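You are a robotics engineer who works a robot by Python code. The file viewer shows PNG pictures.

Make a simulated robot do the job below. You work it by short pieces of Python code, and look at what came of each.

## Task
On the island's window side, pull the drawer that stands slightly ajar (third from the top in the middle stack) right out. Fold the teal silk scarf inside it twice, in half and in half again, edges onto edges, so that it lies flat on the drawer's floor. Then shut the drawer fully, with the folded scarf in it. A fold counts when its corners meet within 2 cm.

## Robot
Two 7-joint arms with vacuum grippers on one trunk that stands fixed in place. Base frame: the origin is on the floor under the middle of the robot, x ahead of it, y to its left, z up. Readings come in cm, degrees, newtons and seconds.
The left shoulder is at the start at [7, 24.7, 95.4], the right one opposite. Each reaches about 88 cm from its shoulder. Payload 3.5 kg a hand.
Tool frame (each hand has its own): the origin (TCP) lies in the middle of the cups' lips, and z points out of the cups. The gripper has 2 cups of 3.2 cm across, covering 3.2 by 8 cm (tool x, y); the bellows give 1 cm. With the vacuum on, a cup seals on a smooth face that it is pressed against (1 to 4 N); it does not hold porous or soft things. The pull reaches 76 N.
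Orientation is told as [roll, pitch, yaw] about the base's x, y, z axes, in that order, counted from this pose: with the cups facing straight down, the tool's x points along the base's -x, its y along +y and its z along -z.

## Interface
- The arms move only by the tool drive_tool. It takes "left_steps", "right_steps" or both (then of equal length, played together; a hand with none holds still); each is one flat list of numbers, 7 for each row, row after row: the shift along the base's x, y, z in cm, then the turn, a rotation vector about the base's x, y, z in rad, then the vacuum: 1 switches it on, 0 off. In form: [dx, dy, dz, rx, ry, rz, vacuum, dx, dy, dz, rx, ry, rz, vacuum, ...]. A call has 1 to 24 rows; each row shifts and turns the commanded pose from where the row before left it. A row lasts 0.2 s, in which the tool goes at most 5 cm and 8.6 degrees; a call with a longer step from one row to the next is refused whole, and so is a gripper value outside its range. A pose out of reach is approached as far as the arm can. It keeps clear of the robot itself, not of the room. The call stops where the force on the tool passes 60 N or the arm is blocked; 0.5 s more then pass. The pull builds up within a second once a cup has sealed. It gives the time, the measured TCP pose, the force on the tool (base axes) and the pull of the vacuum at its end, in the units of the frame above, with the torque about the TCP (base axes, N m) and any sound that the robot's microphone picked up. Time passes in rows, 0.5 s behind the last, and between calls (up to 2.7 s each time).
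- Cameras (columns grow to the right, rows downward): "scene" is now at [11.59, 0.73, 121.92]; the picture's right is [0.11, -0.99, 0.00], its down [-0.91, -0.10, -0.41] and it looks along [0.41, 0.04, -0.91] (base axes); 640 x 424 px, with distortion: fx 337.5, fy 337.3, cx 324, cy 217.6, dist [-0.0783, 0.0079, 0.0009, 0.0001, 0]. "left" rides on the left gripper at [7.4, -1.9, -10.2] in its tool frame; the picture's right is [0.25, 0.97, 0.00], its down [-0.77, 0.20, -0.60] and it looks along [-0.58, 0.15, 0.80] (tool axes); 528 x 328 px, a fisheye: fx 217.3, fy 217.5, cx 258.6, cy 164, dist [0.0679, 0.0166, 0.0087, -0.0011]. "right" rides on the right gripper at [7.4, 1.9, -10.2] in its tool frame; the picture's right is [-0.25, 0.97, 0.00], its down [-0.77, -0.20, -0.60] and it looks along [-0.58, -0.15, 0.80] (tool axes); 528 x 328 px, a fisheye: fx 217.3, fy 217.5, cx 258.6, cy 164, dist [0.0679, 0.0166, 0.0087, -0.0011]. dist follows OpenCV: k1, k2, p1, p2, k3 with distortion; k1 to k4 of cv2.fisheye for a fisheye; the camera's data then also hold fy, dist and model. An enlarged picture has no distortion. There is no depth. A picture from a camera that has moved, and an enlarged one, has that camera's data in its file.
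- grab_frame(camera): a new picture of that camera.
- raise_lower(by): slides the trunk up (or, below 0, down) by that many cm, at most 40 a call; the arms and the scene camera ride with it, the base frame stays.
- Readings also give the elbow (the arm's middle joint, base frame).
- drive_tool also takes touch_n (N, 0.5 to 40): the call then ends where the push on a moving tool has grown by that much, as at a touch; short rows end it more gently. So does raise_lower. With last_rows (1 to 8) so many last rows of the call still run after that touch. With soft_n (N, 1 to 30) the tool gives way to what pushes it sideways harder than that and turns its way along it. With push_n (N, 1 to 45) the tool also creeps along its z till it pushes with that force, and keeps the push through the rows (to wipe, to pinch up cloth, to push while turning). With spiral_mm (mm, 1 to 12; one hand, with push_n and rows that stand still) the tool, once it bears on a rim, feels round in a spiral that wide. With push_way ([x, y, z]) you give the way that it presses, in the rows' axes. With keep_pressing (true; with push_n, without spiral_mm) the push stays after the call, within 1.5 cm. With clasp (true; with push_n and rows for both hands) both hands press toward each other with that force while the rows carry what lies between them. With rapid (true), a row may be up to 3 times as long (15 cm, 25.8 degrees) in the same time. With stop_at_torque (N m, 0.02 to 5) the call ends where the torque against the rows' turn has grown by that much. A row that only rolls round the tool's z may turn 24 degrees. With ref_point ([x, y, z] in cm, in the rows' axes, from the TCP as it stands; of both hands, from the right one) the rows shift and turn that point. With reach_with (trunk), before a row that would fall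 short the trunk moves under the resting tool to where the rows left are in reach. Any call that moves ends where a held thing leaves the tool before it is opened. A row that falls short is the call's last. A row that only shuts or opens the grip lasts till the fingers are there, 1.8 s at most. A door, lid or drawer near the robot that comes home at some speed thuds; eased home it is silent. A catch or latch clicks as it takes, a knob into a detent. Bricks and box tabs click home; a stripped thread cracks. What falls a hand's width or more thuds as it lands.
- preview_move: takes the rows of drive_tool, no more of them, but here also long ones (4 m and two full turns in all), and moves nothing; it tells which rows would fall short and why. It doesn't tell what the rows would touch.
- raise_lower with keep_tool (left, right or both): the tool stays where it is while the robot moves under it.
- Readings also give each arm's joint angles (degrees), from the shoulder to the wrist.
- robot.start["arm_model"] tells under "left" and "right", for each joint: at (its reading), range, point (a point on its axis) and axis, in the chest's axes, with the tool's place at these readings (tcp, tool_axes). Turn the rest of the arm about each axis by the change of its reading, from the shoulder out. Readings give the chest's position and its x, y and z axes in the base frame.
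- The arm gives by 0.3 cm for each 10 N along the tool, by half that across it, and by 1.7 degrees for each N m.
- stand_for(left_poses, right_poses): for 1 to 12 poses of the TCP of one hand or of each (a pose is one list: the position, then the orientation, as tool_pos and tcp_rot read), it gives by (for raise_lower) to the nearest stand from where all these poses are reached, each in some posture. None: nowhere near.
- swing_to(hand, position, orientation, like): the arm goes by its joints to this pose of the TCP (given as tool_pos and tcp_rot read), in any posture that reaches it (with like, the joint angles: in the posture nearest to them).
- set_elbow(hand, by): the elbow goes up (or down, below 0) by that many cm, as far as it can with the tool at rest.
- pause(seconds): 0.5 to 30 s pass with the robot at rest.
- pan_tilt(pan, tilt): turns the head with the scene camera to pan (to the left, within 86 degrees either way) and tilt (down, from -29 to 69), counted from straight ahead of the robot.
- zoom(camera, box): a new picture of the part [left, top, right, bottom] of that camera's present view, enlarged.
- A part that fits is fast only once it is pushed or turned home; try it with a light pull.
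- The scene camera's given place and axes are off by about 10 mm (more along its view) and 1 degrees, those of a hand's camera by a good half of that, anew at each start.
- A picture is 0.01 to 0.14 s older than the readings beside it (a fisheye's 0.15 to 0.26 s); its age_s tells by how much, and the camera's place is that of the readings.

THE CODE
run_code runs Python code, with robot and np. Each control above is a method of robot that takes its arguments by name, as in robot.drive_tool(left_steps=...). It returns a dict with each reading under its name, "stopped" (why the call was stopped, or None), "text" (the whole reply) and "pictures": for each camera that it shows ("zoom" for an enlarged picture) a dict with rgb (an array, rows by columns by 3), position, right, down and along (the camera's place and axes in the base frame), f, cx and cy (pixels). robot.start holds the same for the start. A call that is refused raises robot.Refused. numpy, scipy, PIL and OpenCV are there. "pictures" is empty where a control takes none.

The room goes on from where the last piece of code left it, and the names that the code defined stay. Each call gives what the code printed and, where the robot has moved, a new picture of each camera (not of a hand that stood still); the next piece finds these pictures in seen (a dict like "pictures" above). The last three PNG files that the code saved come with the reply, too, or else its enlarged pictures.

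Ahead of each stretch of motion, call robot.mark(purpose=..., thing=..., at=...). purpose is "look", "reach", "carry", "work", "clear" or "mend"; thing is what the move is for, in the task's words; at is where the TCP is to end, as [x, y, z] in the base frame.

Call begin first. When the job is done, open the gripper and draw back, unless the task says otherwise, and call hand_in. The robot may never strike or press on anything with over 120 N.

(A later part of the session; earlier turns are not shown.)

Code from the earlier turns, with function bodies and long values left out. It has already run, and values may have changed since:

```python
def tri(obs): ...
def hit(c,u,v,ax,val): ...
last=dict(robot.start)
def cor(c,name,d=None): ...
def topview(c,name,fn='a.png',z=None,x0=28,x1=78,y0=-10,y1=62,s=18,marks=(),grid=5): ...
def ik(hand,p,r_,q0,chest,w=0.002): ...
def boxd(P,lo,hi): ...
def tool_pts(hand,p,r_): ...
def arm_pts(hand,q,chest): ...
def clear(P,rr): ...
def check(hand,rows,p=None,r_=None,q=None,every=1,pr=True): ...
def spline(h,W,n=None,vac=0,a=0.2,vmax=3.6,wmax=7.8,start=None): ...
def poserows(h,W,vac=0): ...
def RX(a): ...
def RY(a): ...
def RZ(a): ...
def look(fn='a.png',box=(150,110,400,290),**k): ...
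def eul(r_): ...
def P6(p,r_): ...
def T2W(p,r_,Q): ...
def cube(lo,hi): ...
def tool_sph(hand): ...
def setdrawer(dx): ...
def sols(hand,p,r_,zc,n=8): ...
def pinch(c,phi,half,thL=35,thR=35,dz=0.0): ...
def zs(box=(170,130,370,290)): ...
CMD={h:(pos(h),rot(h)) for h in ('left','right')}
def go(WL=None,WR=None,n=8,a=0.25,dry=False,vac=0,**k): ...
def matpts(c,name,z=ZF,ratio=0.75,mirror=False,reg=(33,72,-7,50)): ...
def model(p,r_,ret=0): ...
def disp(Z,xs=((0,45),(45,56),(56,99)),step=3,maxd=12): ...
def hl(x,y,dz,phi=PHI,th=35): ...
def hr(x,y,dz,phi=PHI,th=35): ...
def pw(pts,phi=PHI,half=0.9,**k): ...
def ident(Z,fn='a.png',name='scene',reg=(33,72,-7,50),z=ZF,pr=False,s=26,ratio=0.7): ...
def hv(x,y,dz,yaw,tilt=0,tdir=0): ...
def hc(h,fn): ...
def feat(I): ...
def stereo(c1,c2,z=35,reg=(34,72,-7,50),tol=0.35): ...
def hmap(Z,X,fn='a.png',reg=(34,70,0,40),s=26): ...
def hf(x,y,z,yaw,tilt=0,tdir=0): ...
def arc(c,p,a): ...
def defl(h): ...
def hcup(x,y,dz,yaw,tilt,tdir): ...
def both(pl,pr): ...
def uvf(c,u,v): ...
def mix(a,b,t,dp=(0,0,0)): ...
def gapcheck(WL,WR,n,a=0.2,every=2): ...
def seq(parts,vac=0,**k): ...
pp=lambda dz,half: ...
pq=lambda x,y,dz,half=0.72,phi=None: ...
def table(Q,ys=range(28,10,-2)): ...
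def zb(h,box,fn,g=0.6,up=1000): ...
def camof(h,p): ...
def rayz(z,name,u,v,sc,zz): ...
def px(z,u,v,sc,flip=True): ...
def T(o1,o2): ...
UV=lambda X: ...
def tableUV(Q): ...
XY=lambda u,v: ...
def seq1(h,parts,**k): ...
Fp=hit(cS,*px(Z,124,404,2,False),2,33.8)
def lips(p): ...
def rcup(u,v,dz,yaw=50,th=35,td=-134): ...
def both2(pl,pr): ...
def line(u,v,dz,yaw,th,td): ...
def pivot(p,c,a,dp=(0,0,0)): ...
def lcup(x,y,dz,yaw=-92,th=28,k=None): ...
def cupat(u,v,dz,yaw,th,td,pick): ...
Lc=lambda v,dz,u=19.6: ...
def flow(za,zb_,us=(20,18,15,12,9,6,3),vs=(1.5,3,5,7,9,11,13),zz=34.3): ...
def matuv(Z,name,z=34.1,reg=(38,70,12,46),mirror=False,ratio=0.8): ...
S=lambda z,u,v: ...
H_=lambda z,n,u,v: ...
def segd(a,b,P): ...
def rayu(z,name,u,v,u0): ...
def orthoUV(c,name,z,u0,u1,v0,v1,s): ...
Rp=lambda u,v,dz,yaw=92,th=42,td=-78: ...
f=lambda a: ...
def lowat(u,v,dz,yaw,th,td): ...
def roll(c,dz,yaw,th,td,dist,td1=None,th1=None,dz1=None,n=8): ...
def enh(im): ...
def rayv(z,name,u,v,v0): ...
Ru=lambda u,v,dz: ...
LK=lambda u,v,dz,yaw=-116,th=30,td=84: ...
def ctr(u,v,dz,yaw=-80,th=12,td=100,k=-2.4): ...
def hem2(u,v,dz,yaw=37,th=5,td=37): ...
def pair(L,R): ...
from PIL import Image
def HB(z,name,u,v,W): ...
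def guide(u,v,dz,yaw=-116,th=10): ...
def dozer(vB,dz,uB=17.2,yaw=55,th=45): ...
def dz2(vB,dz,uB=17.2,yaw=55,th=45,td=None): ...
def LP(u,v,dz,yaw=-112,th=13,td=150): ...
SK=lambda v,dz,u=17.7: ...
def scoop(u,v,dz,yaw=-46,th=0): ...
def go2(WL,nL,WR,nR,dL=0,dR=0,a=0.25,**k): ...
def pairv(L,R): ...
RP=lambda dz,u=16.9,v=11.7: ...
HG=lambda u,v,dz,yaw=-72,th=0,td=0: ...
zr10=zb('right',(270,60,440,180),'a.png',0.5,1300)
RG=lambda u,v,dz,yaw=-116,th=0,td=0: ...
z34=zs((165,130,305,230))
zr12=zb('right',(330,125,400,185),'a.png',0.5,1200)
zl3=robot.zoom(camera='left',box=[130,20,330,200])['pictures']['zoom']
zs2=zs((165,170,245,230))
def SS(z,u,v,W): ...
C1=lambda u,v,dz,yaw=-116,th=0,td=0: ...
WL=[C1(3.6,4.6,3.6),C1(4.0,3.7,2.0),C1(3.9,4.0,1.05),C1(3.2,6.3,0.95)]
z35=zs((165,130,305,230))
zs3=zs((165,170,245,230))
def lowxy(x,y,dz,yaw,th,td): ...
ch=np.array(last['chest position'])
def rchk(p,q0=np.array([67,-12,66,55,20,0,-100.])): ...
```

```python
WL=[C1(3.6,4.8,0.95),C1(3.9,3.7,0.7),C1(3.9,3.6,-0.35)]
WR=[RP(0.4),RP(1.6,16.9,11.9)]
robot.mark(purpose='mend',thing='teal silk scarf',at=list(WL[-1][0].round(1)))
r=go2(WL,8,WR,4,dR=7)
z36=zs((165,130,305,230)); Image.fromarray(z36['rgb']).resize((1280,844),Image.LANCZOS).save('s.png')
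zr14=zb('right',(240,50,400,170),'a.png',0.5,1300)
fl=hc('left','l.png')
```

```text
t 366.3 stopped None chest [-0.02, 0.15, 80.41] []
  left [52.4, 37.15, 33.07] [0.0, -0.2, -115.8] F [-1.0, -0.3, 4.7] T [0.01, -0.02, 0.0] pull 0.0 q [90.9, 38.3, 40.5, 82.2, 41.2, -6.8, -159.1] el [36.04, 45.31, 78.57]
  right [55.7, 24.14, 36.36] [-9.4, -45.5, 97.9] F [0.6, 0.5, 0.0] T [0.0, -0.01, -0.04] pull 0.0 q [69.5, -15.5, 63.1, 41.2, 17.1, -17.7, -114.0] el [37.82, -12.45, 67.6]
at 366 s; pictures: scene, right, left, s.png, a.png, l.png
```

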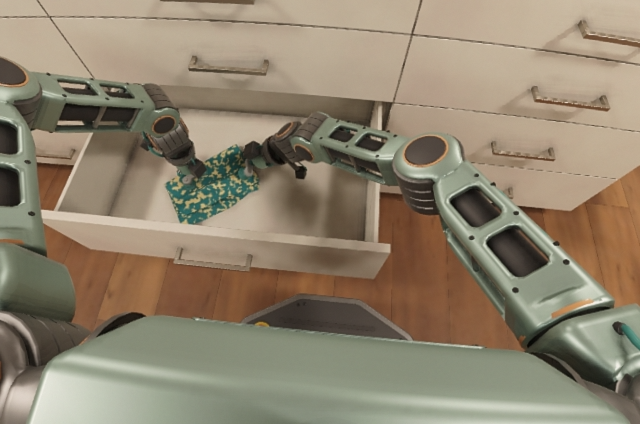

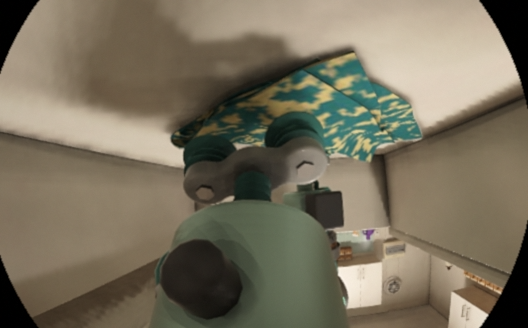

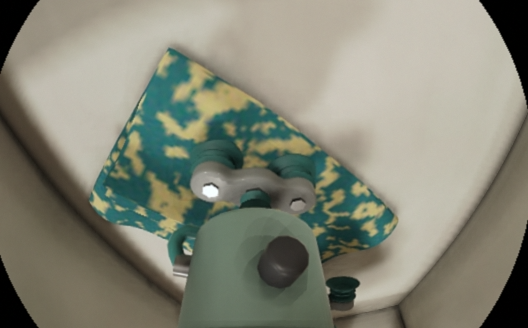

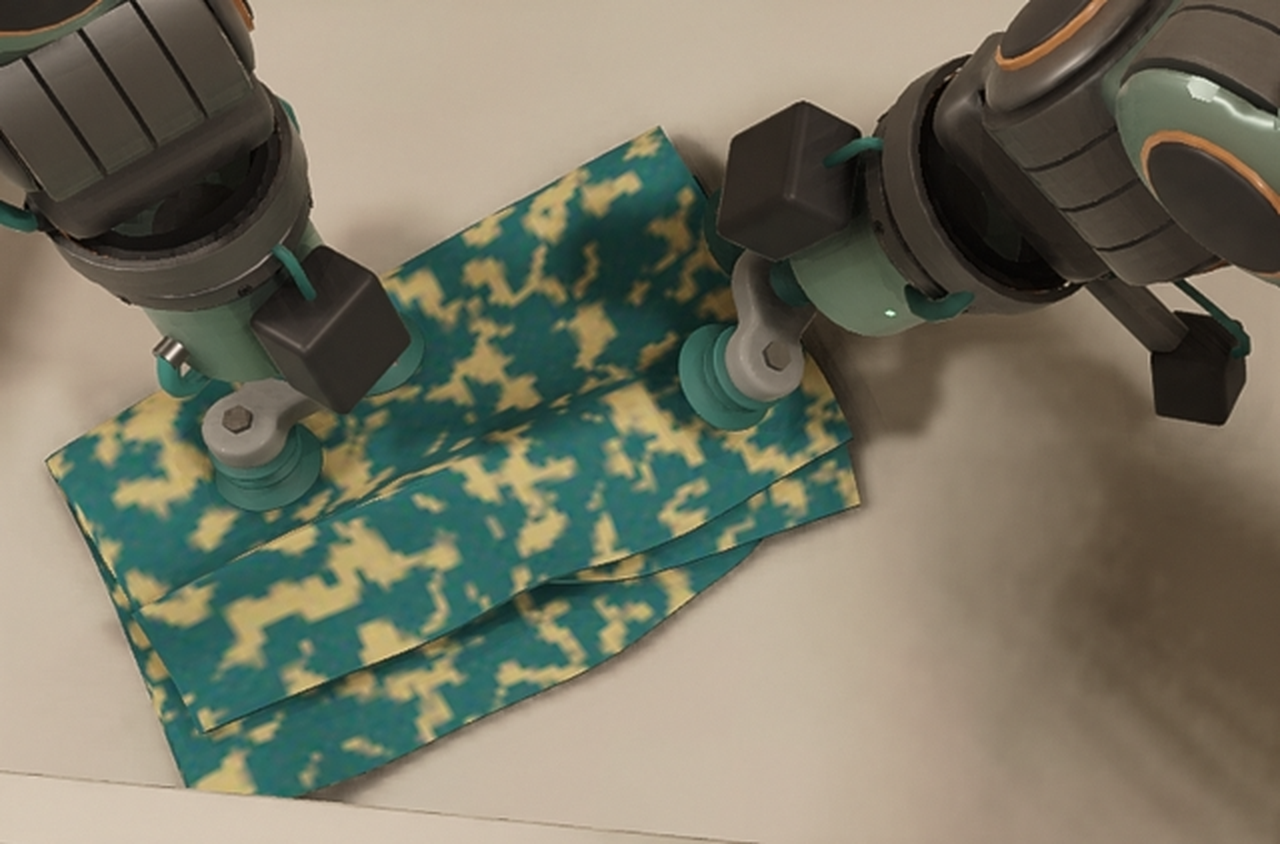

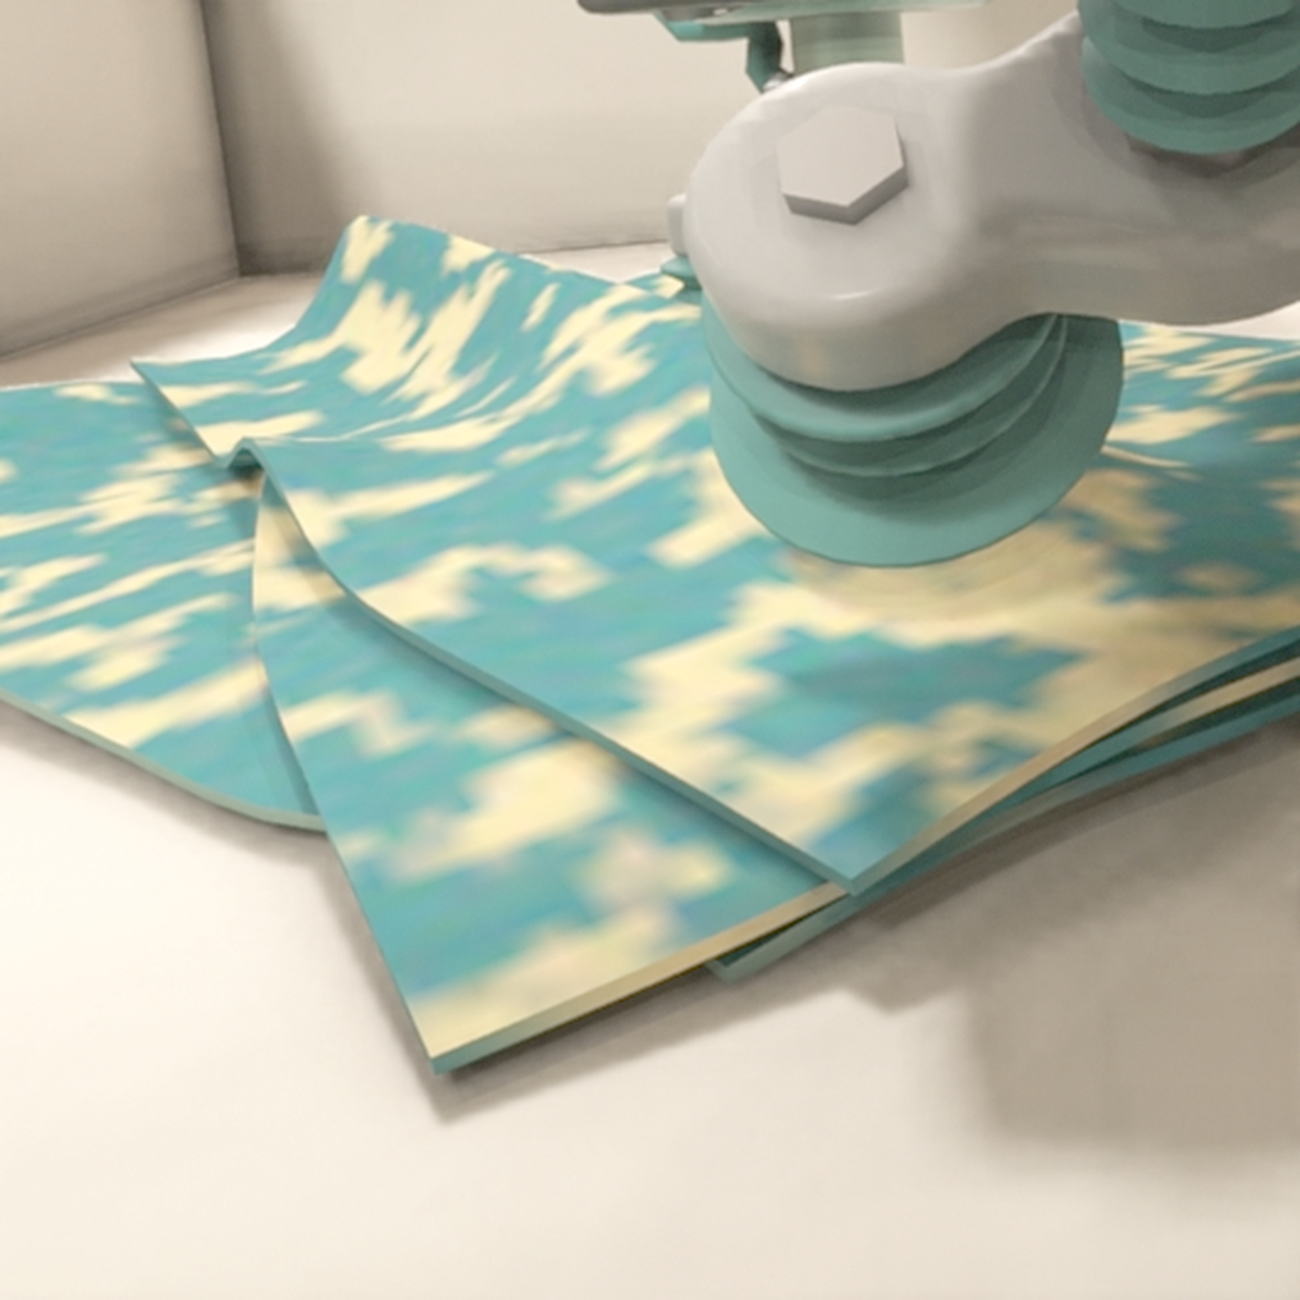

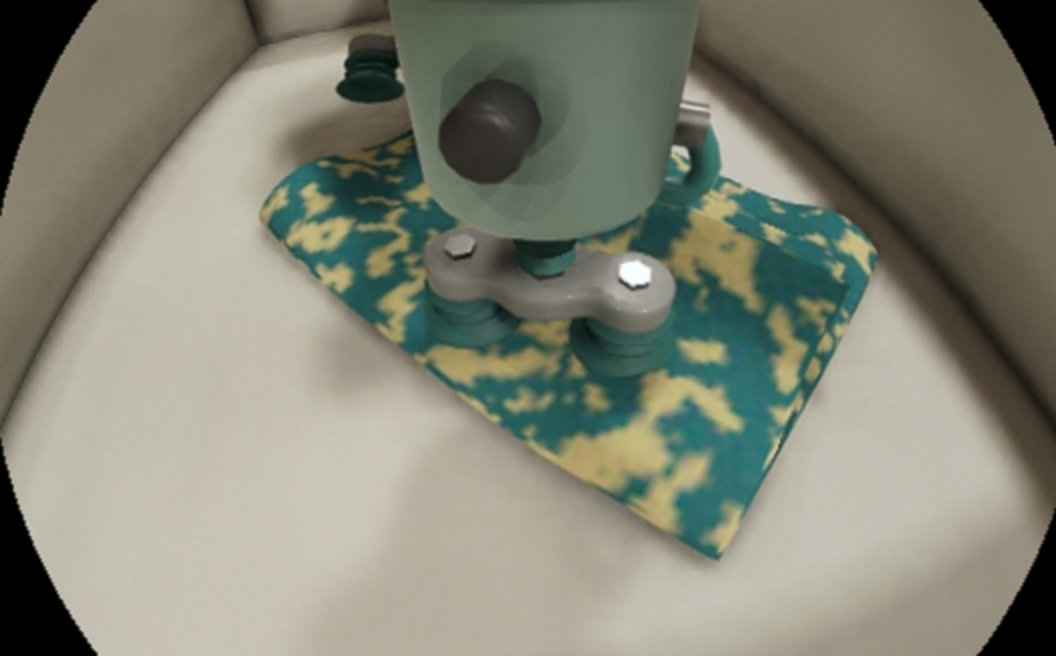

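```python
sc=1300/528
for nm,a,b in (('TR',(851,437),(855,882)),('BR',(859,505),(437,1058))):
    X,e=T(SS(z36,*a,1280),HB(zr14,'right',*b,1300)); print(nm,np.round(UV(X),2),round(e,2))
print('TL',np.round(UV(rayz(zr14,'right',725,982,sc,33.35)),1))
for u,v,zz in [(205,733,34.6),(330,682,34.3),(450,630,34.4)]: print('hem',np.round(UV(hit(*SS(z36,u,v,1280),2,zz)),1))
for u,v,zz in [(138,612,36.2),(320,515,35.9)]: print('ridge',np.round(UV(hit(*SS(z36,u,v,1280),2,zz)),1))
SH=np.array([2.6,-4.6,0])
Ls=(CMD['left'][0]+SH,CMD['left'][1])
def RD_(u,v,dz,th=46,td=-90,dy=-13): 
    x,y=XY(u,v)+SH[:2]; return lowxy(x,y,dz,td+180+dy,th,td)
for u,v in [(2.2,10.4),(1.2,13.2)]:
    p=RD_(u,v,0.0); print(p[0].round(1),[np.round(UV(l-SH),1) for l in lips(p)],end=' '); pair(Ls,p)
WR=[hv(52,25.5,3.6,88,46,-92),RD_(3.2,11.4,3.2),RD_(2.2,10.5,2.0)]
gapcheck([Ls],WR,10,a=0.25)
```

```text
TR [18.3 14.   0.7] 0.04
BR [17.3 15.9  0.4] 0.03
TL [17.6 14.5  0.1]
hem [-1.9 11.1  1.3]
hem [ 1.7 11.7  1. ]
hem [ 5.3 12.4  1.1]
ridge [-1.5  7.5  2.9]
ridge [4.2 7.7 2.6]
[44.6 31.6 34.9] [array([-1.6, 13.3,  0.9]), array([ 2.2, 10.4,  0.1])] gap 3.8 (11, 12) L (4.4, 'h2', 13) [  89.   31.   43.   78.   43.   -9. -156.] 0.0 R (3.9, 'front', 9) [ 63. -21.  70.  48.  23.  -5. -99.] 0.0
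[41.8 30.4 34.9] [array([-2.6, 16.1,  0.9]), array([ 1.2, 13.2,  0.1])] gap 6.7 (11, 12) L (4.4, 'h2', 13) [  89.   31.   43.   78.   43.   -9. -156.] 0.0 R (1.5, 'front', 9) [ 63. -17.  69.  58.  22.   1. -98.] 0.0
2 [52.8 36.7 33. ] [54.5 24.6 37.3] gap 6.5 (7.0, 'h2', 13) (8.3, 'wallR', 9) err 0.0 0.0
4 [53.5 35.5 33. ] [51.  25.9 38.2] gap 4.1 (6.1, 'h2', 13) (8.9, 'wallR', 9) err 0.0 0.0
6 [54.2 34.3 33. ] [46.7 27.9 38.1] gap 2.4 (5.3, 'h2', 13) (6.7, 'front', 9) err 0.0 0.0
8 [54.8 33.1 33. ] [44.5 30.4 38.1] gap 3.2 (4.7, 'h2', 13) (4.2, 'front', 9) err 0.0 0.0
10 [55.1 32.6 33. ] [44.5 31.6 36.9] gap 3.8 (4.4, 'h2', 13) (4.2, 'front', 9) err 0.0 0.0
every row is in reach
at 366 s; pictures: scene
```

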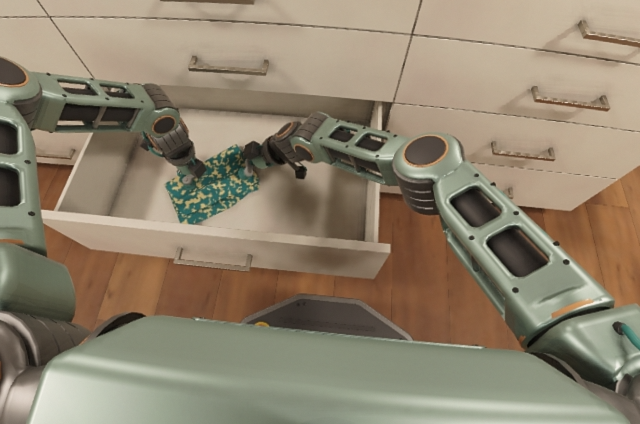

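```python
SH=np.array([3.0,-5.3,0]); Ls=(CMD['left'][0]+SH,CMD['left'][1])
WR=[hv(52,25.0,3.7,88,46,-92),RD_(3.2,11.6,3.4),RD_(2.2,10.7,2.3)]
print(robot.preview_move(right_steps=list(spline('right',WR+[RD_(2.2,10.4,-0.1),RD_(1.2,13.2,-0.1)],n=18,a=0.2,start=CMD['right'])))['text'])
robot.mark(purpose='mend',thing='teal silk scarf',at=list(WR[-1][0].round(1)))
r=go2([Ls],11,WR,11)
Fp0=Fp.copy(); Fp=Fp+SH[:len(Fp)]
z37=zs((180,125,320,225)); Image.fromarray(z37['rgb']).resize((1280,844),Image.LANCZOS).save('s.png')
fr=hc('right','r.png'); fl=hc('left','l.png')
```

```text
every row is in reach
t 368.9 stopped None chest [-0.01, 0.17, 80.42] []
  left [55.28, 31.95, 33.05] [0.0, -0.3, -115.8] F [-0.7, 2.2, 4.1] T [-0.03, -0.06, -0.05] pull 0.0 q [89.5, 30.5, 42.4, 77.3, 42.7, -9.1, -154.7] el [38.7, 40.99, 77.87]
  right [44.63, 30.59, 37.14] [13.2, -44.7, 71.5] F [-0.3, 0.6, 1.3] T [-0.05, 0.0, 0.0] pull 0.0 q [65.7, -17.2, 71.6, 55.6, 23.9, -2.2, -97.5] el [36.84, -11.37, 65.69]
at 369 s; pictures: scene, right, left, s.png, r.png, l.png
```

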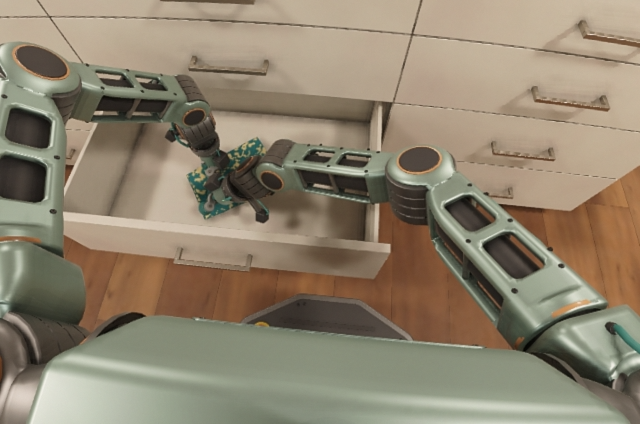

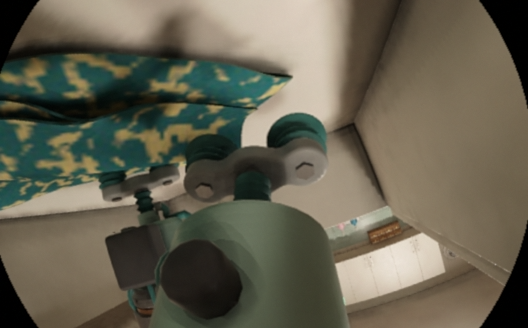

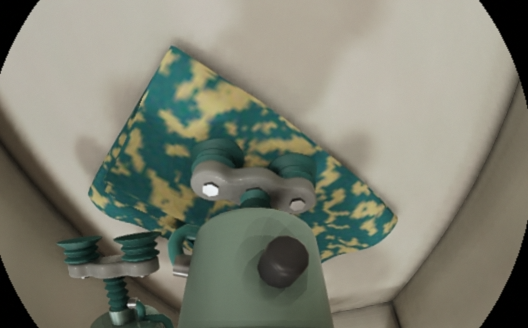

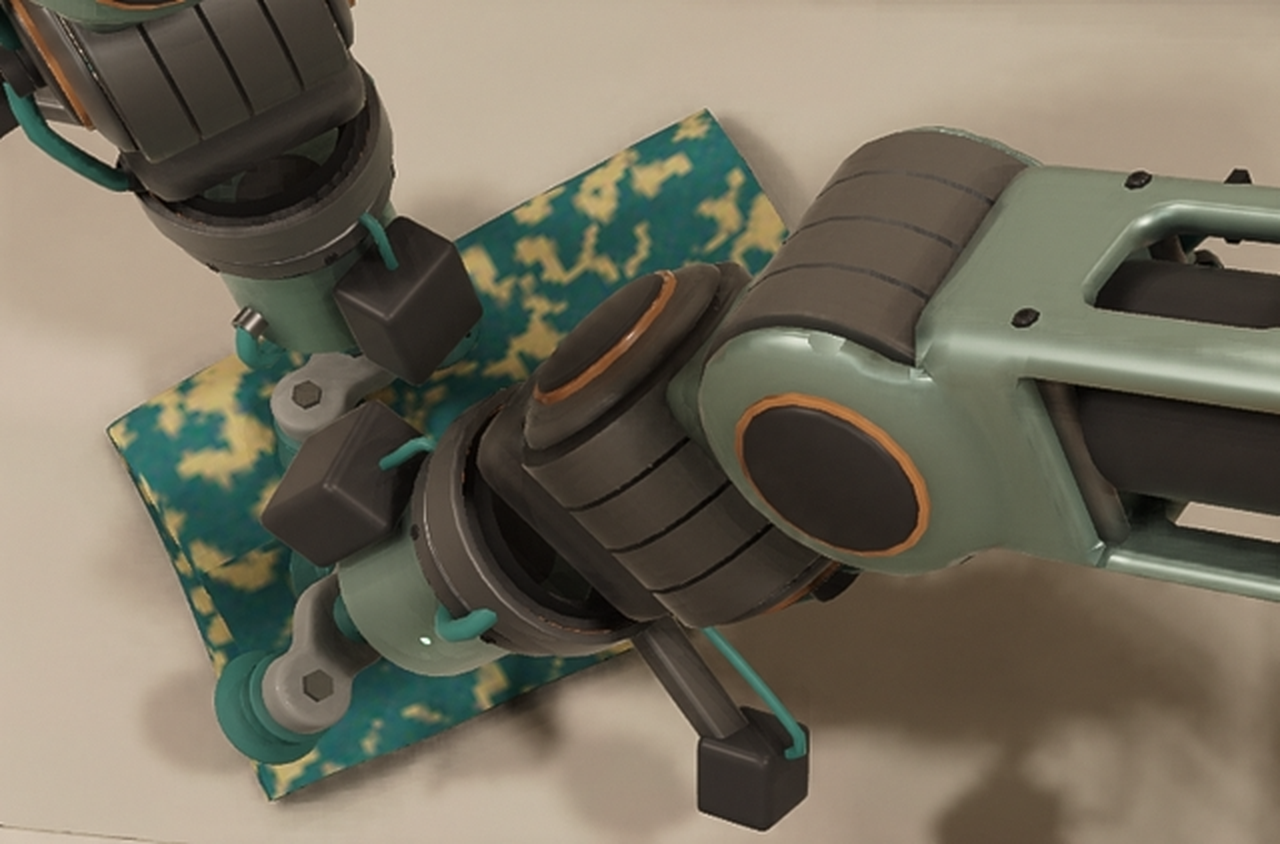

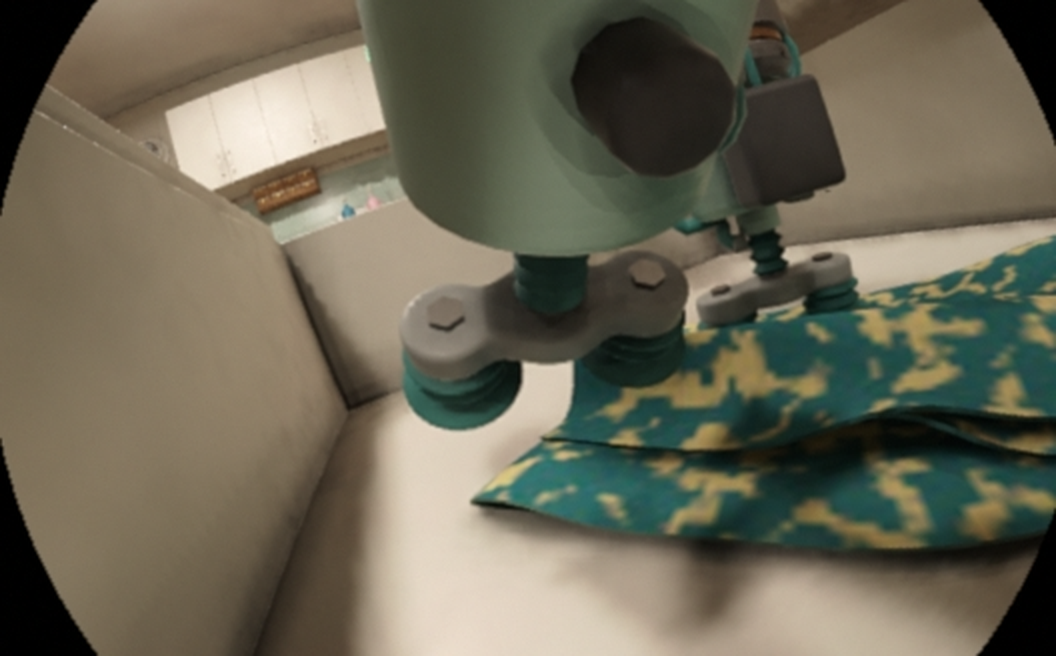

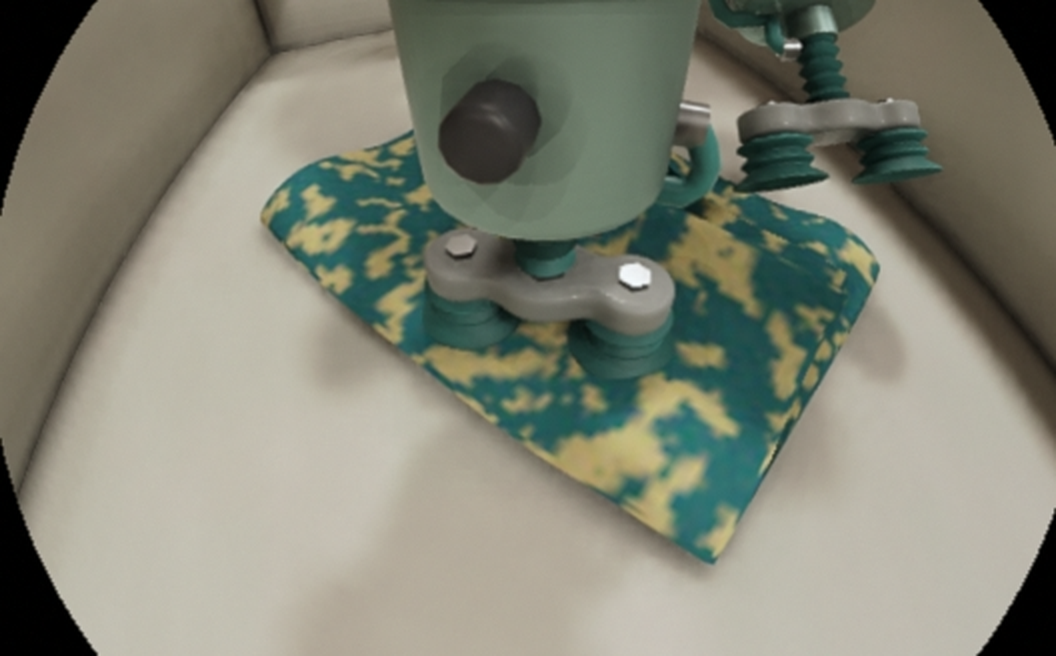

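```python
SH=np.zeros(3)
print(CMD)
print(RD_(2.2,10.7,2.3))
z38=zs((180,125,320,225))
```

```text
{'left': (array([55.52, 31.88, 33.05]), Rotation.from_matrix(array([[-0.44,  0.9 ,  0.  ],
                            [-0.9 , -0.44, -0.  ],
                            [-0.  ,  0.  ,  1.  ]]))), 'right': (array([44.74, 30.73, 37.24]), Rotation.from_matrix(array([[ 0.22, -0.97,  0.  ],
                            [ 0.68,  0.16, -0.72],
                            [ 0.7 ,  0.16,  0.69]])))}
(array([44.74, 30.73, 37.24]), Rotation.from_matrix(array([[ 0.22, -0.97,  0.  ],
                            [ 0.68,  0.16, -0.72],
                            [ 0.7 ,  0.16,  0.69]])))
at 369 s; pictures: 885_zoom.png
```

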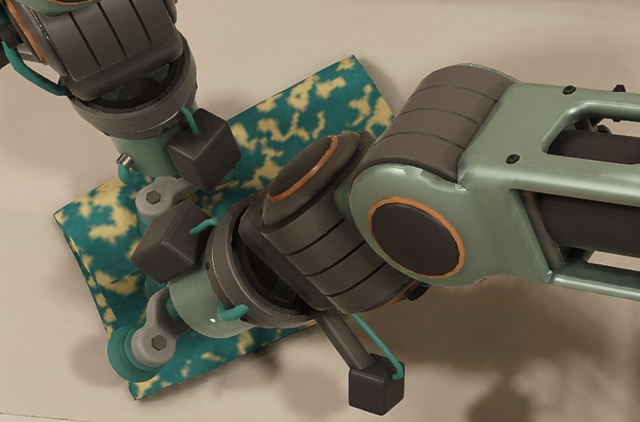

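```python
a=hc('right','r.png'); b=hc('left','l.png')
print(last['left_force'] if 'left_force' in last else [k for k in last])
```

```text
[-0.7, 2.2, 4.1]
at 369 s; pictures: r.png, l.png
```

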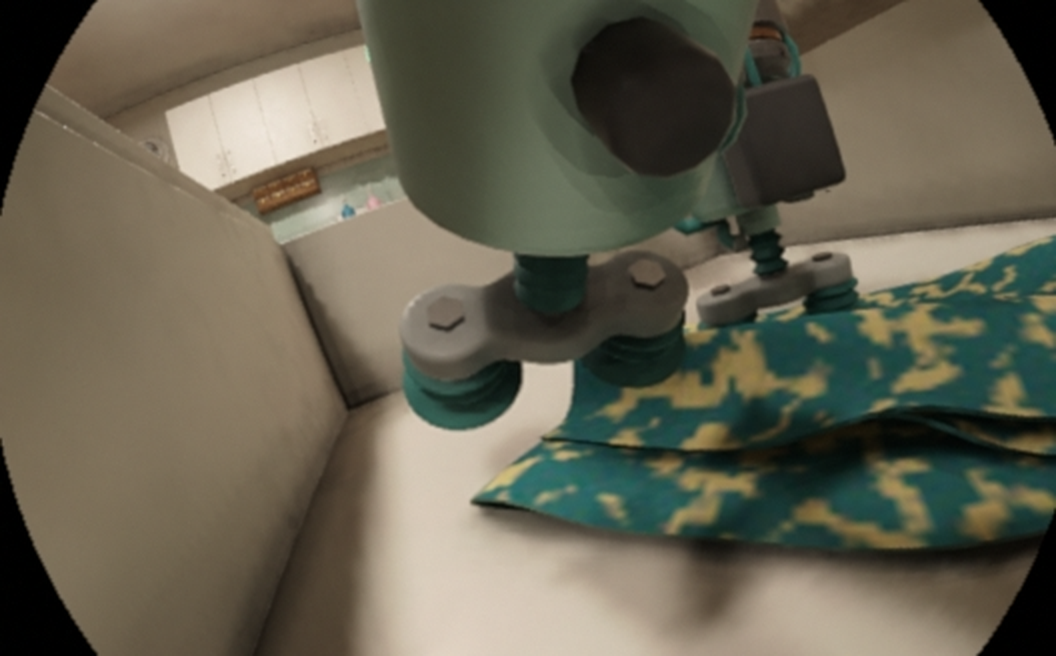

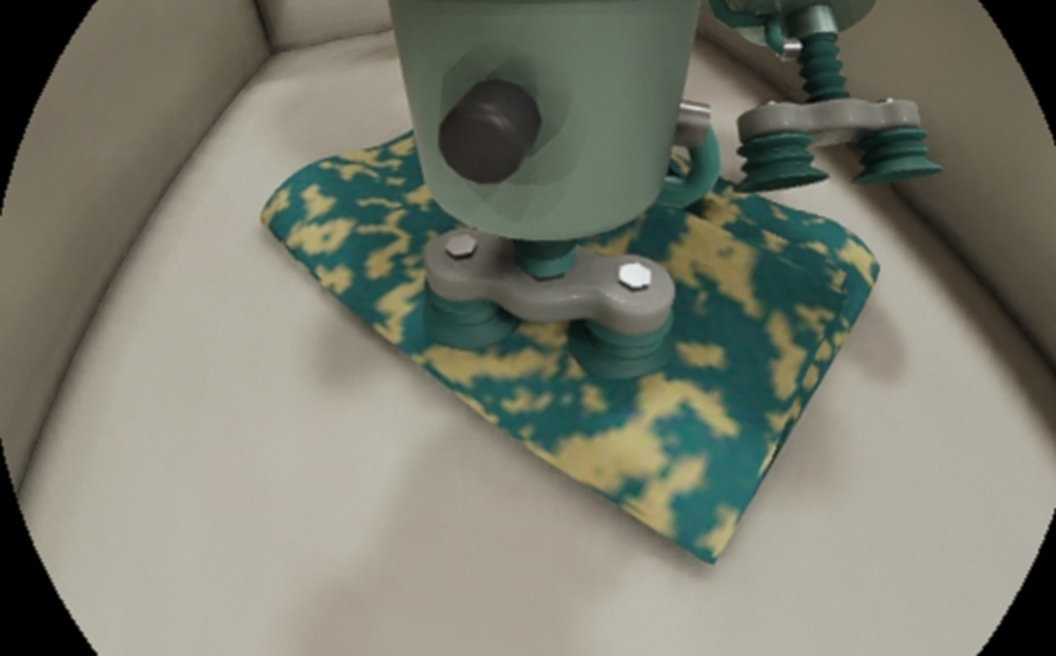

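```python
P=RD_(2.2,10.4,0.0)
robot.mark(purpose='mend',thing='teal silk scarf',at=list(map(float,RD_(1.2,13.2,0)[0])))
r=go(None,[P],n=5,a=0.3)
a=zb('right',(100,40,330,180),'r.png',0.7,1200)
print(last['right_force'],last['left_force'])
```

```text
t 370.3 stopped None chest [-0.03, 0.16, 80.42] []
  right [44.84, 30.83, 34.94] [13.1, -44.7, 71.6] F [-1.4, 0.2, 1.9] T [0.0, -0.02, -0.03] pull 0.1 q [63.2, -19.7, 69.2, 48.8, 21.9, -5.3, -99.0] el [35.53, -10.08, 64.79]
[-1.4, 0.2, 1.9] [0.3, 1.4, 3.6]
at 370 s; pictures: scene, right, r.png
```

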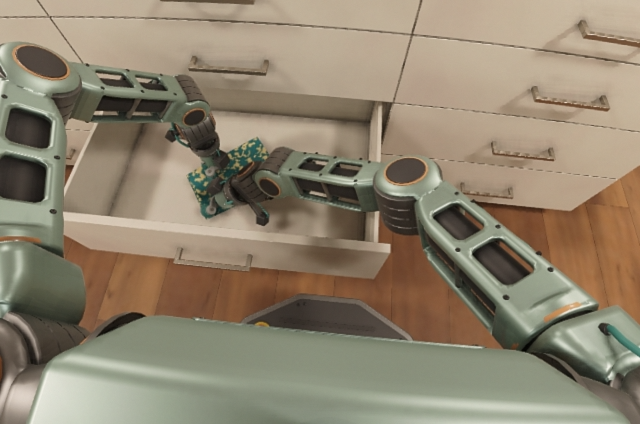

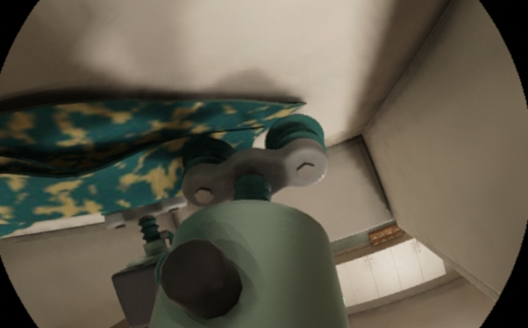

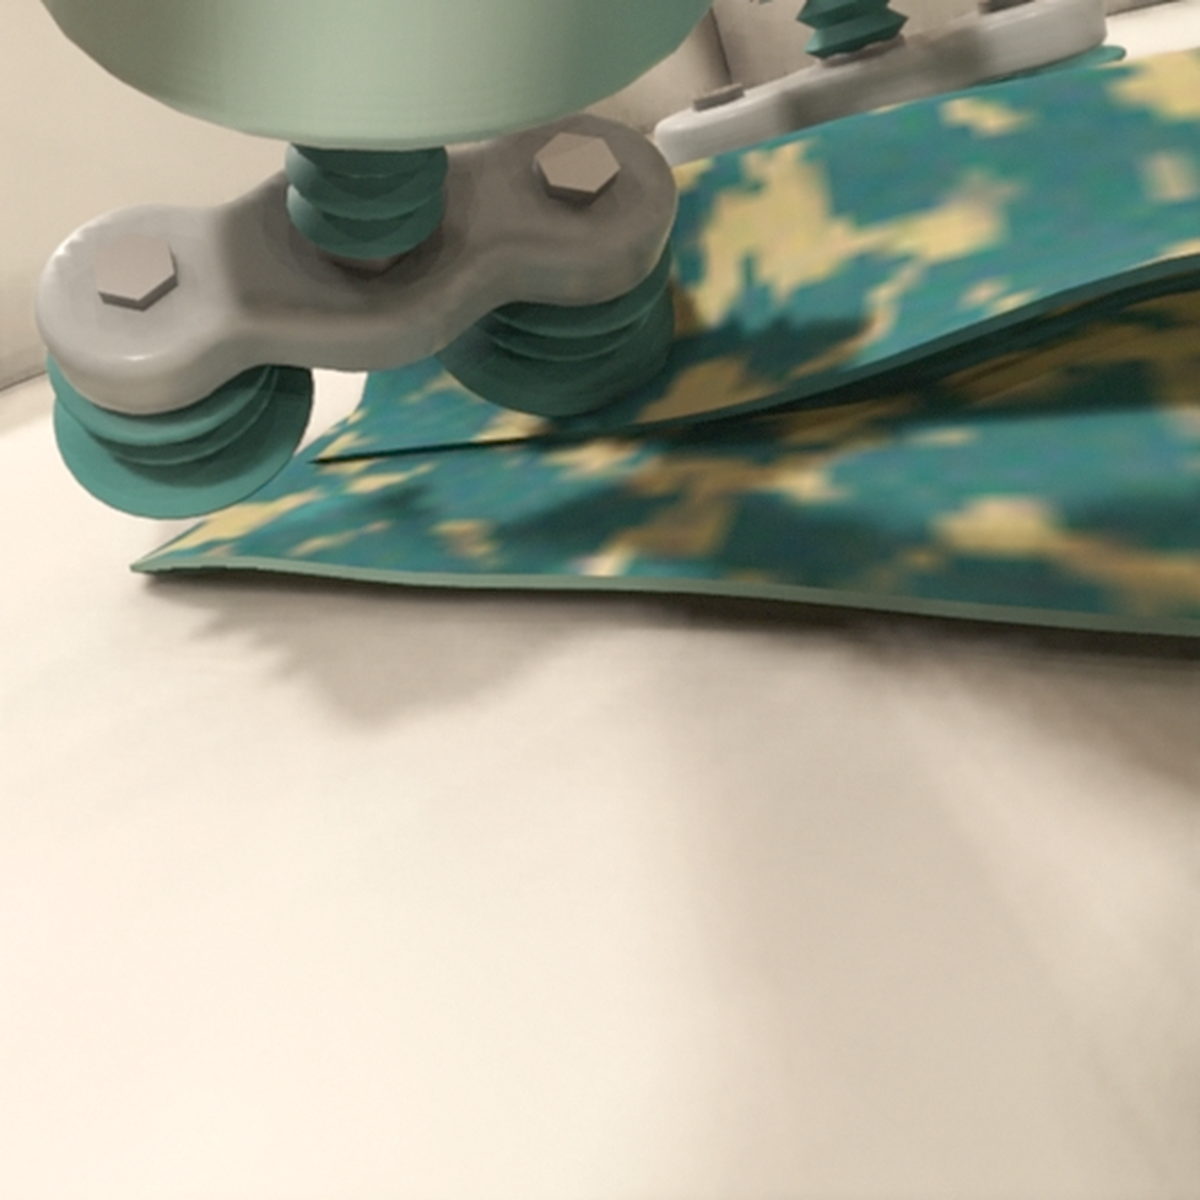

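```python
r=go(None,[RD_(1.7,11.9,0.0)],n=5,a=0.3)
a=zb('right',(100,60,330,180),'r.png',0.7,1200)
b=hc('left','l.png')
print(last['right_force'],last['left_force'])
```

```text
t 371.7 stopped None chest [-0.01, 0.16, 80.42] []
  right [43.4, 30.12, 34.96] [13.1, -44.7, 71.6] F [-0.3, -0.7, 0.3] T [-0.02, -0.01, 0.03] pull 0.0 q [63.5, -17.2, 69.2, 55.0, 21.4, -1.7, -98.1] el [36.02, -11.22, 64.59]
[-0.3, -0.7, 0.3] [-0.2, 1.6, 3.3]
at 372 s; pictures: scene, right, r.png, l.png
```

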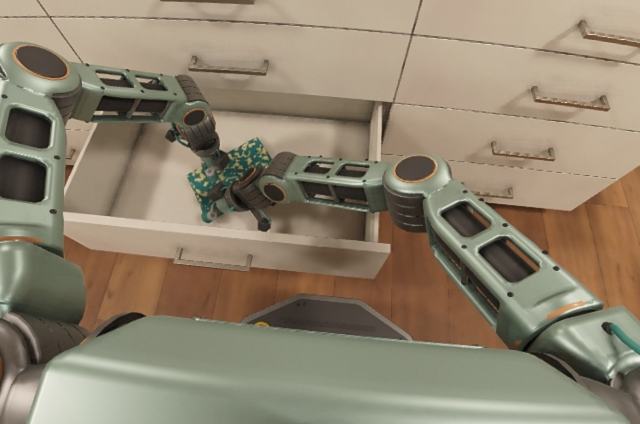

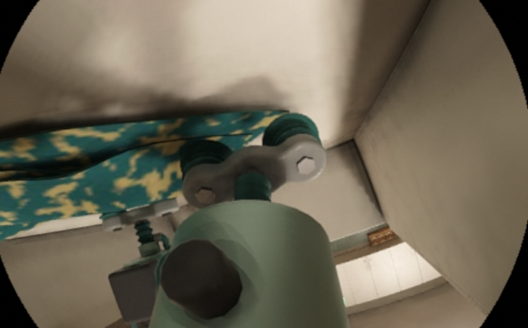

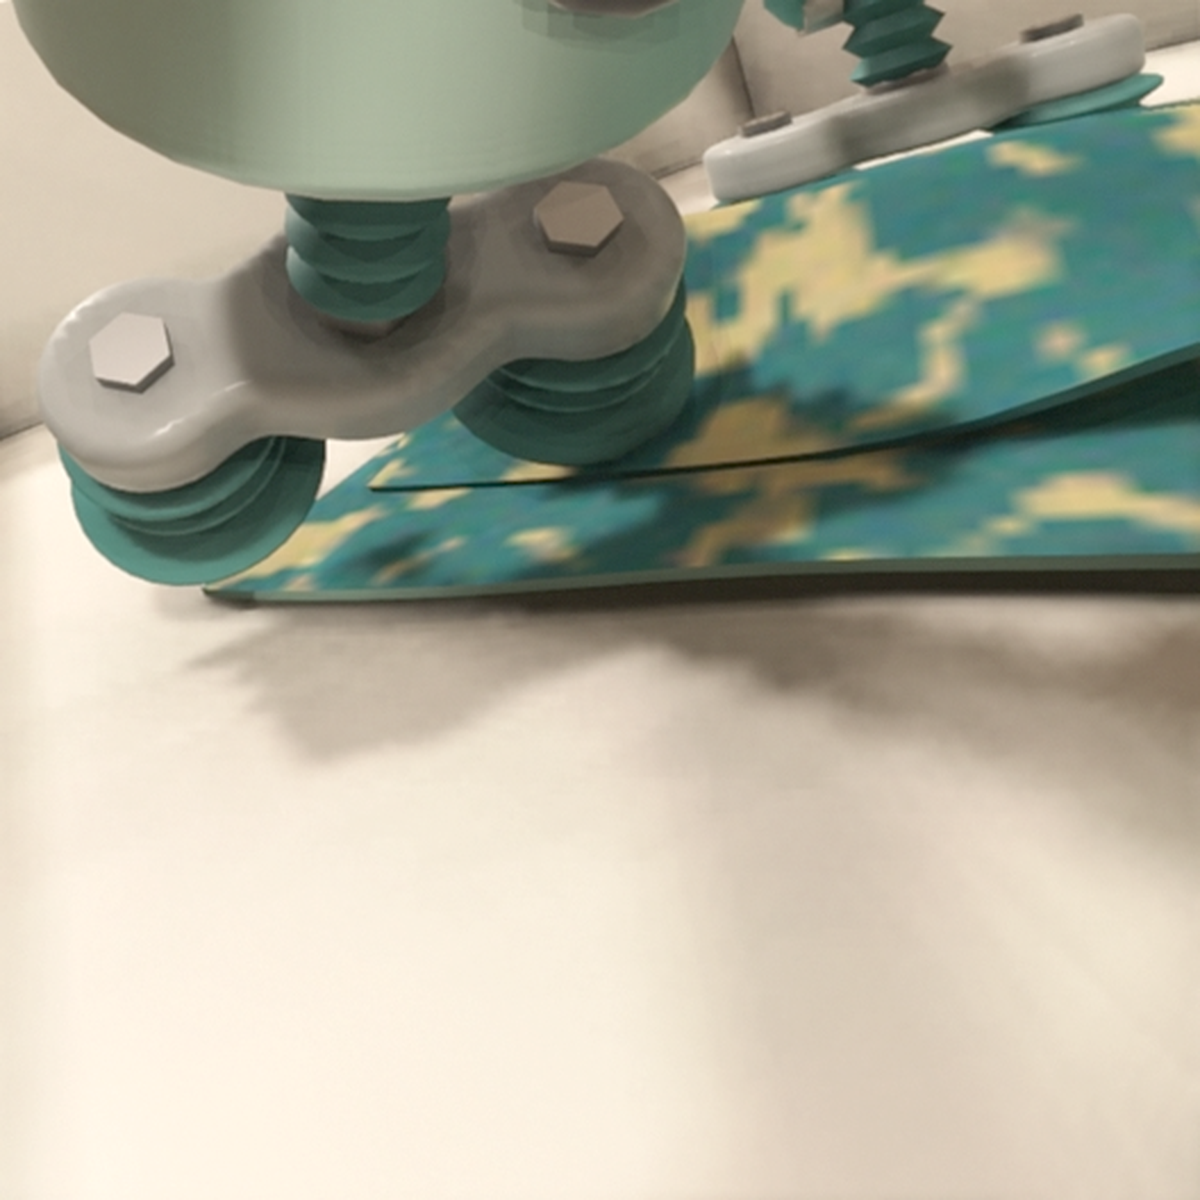

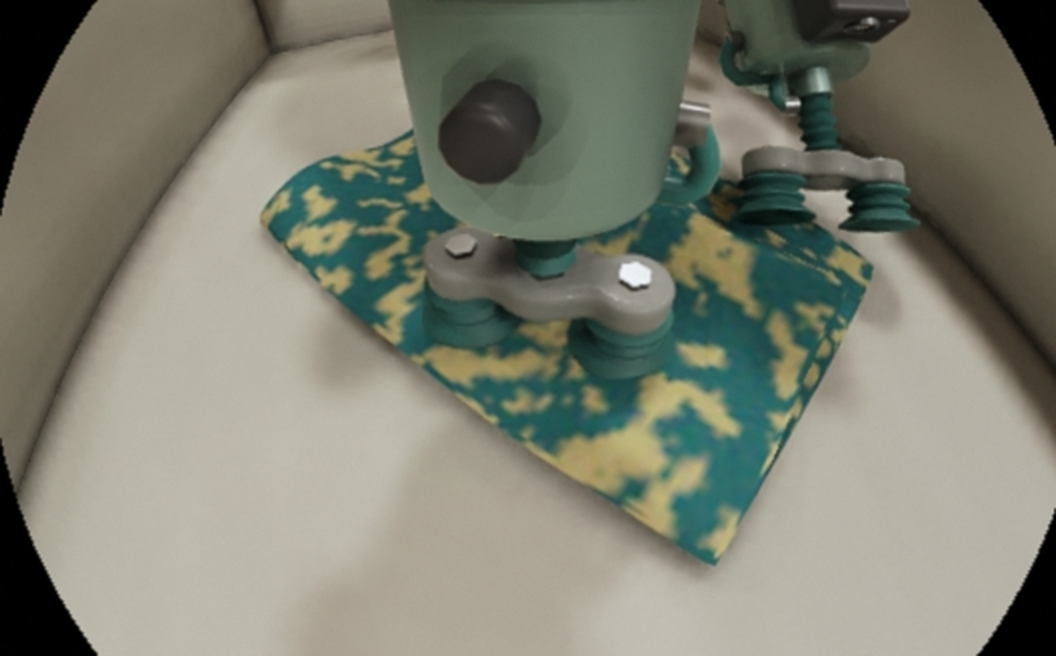

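```python
r=go(None,[RD_(1.1,13.5,-0.08)],n=5,a=0.3)
a=zb('right',(100,60,330,180),'r.png',0.7,1200)
b=hc('left','l.png')
print(last['right_force'],last['left_force'])
```

```text
t 372.9 stopped None chest [-0.01, 0.16, 80.46] []
  right [41.87, 29.4, 34.87] [13.1, -44.7, 71.5] F [0.1, 0.1, -0.3] T [-0.01, -0.02, 0.0] pull 0.1 q [62.6, -14.6, 70.5, 60.6, 21.8, 2.4, -98.9] el [36.67, -13.12, 63.79]
[0.1, 0.1, -0.3] [-0.4, 1.0, 3.3]
at 373 s; pictures: scene, right, r.png, l.png
```

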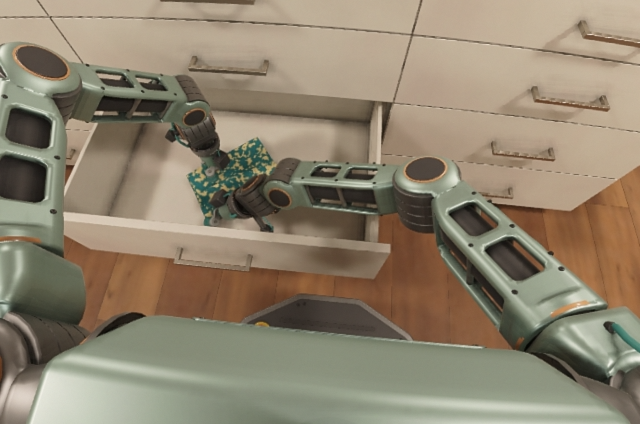

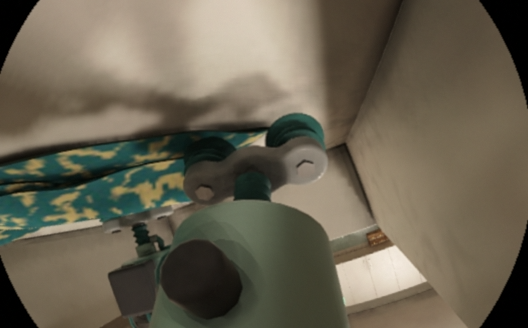

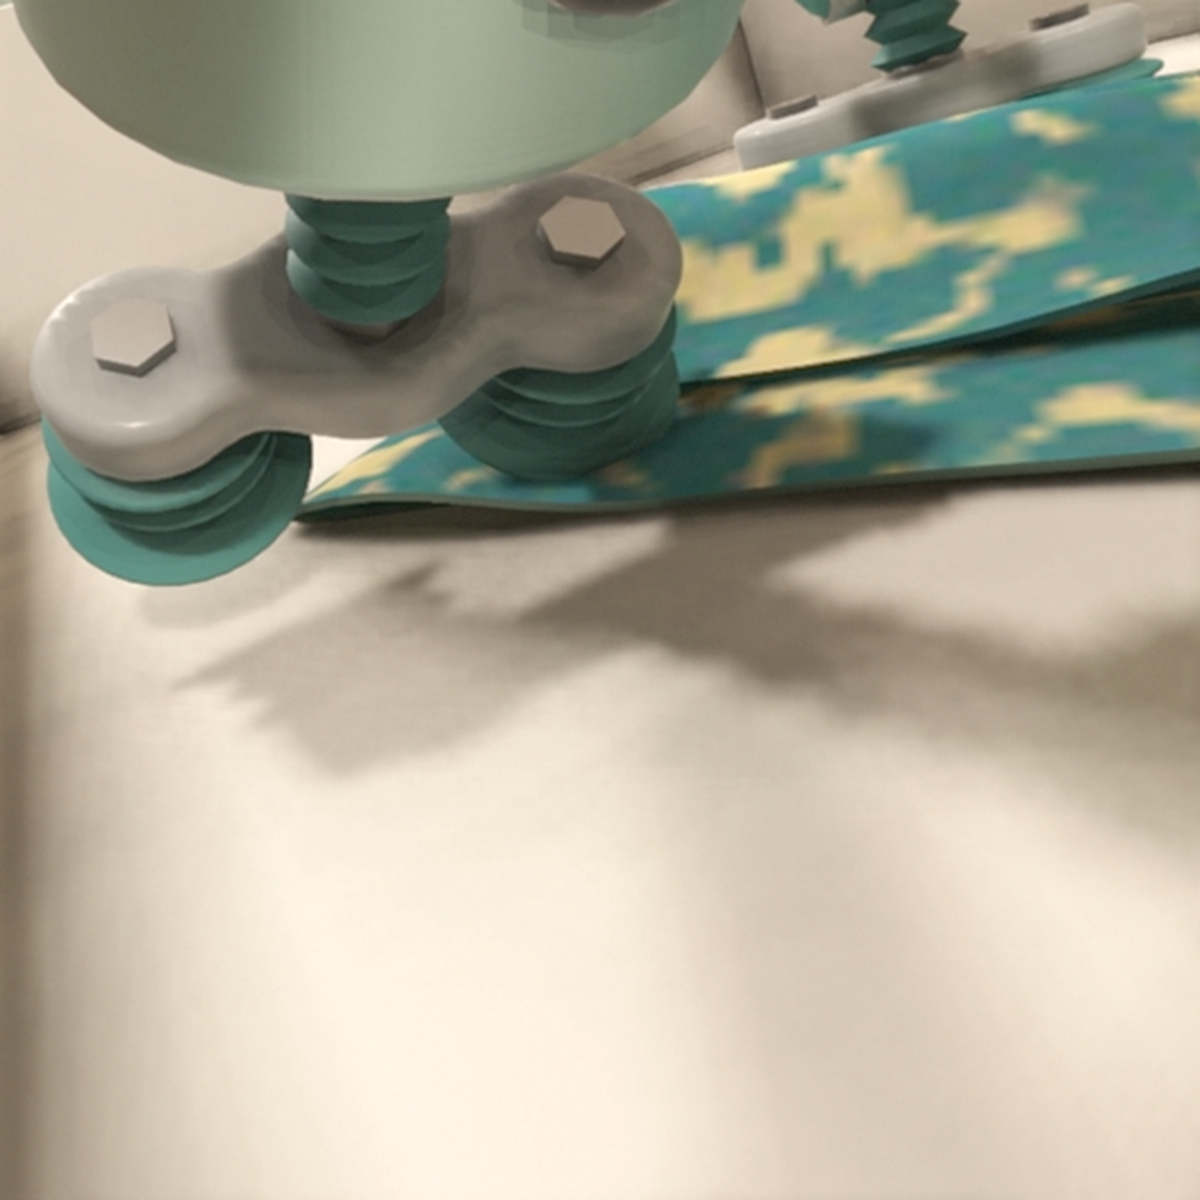

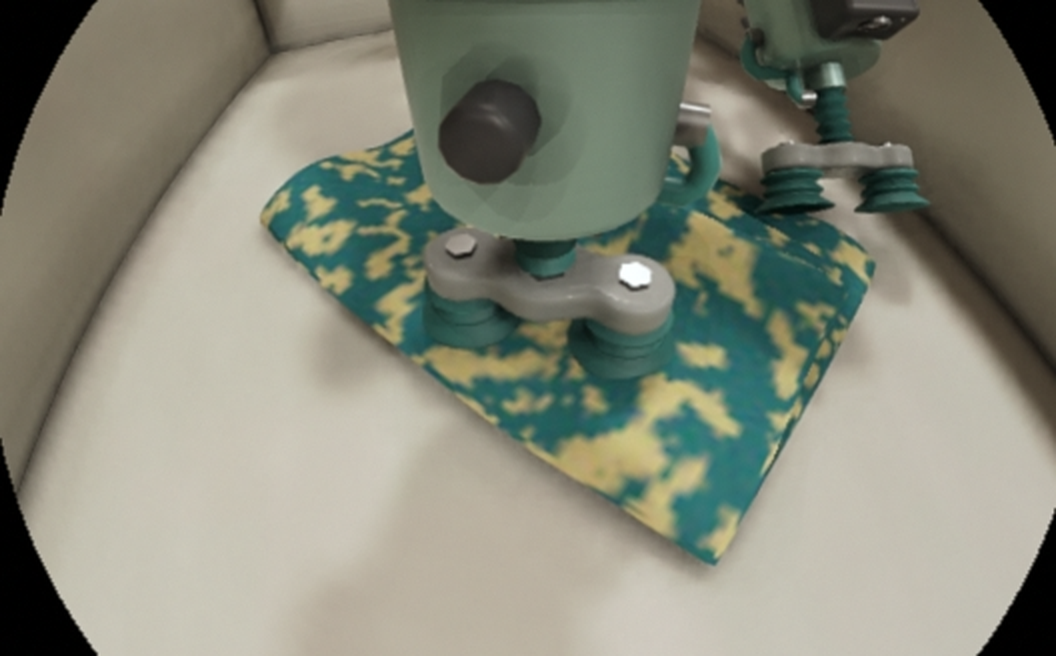

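```python
z39=zs((180,125,320,225))
zr=a
Image.fromarray(z39['rgb']).resize((1400,1400*z39['rgb'].shape[0]//z39['rgb'].shape[1]),Image.LANCZOS).save('s.png')
print(zr['position'],UV(np.array(zr['position'])))
```

```text
[38.32 17.29 37.01] [ 4.8 25.3  3.7]
at 373 s; pictures: s.png
```

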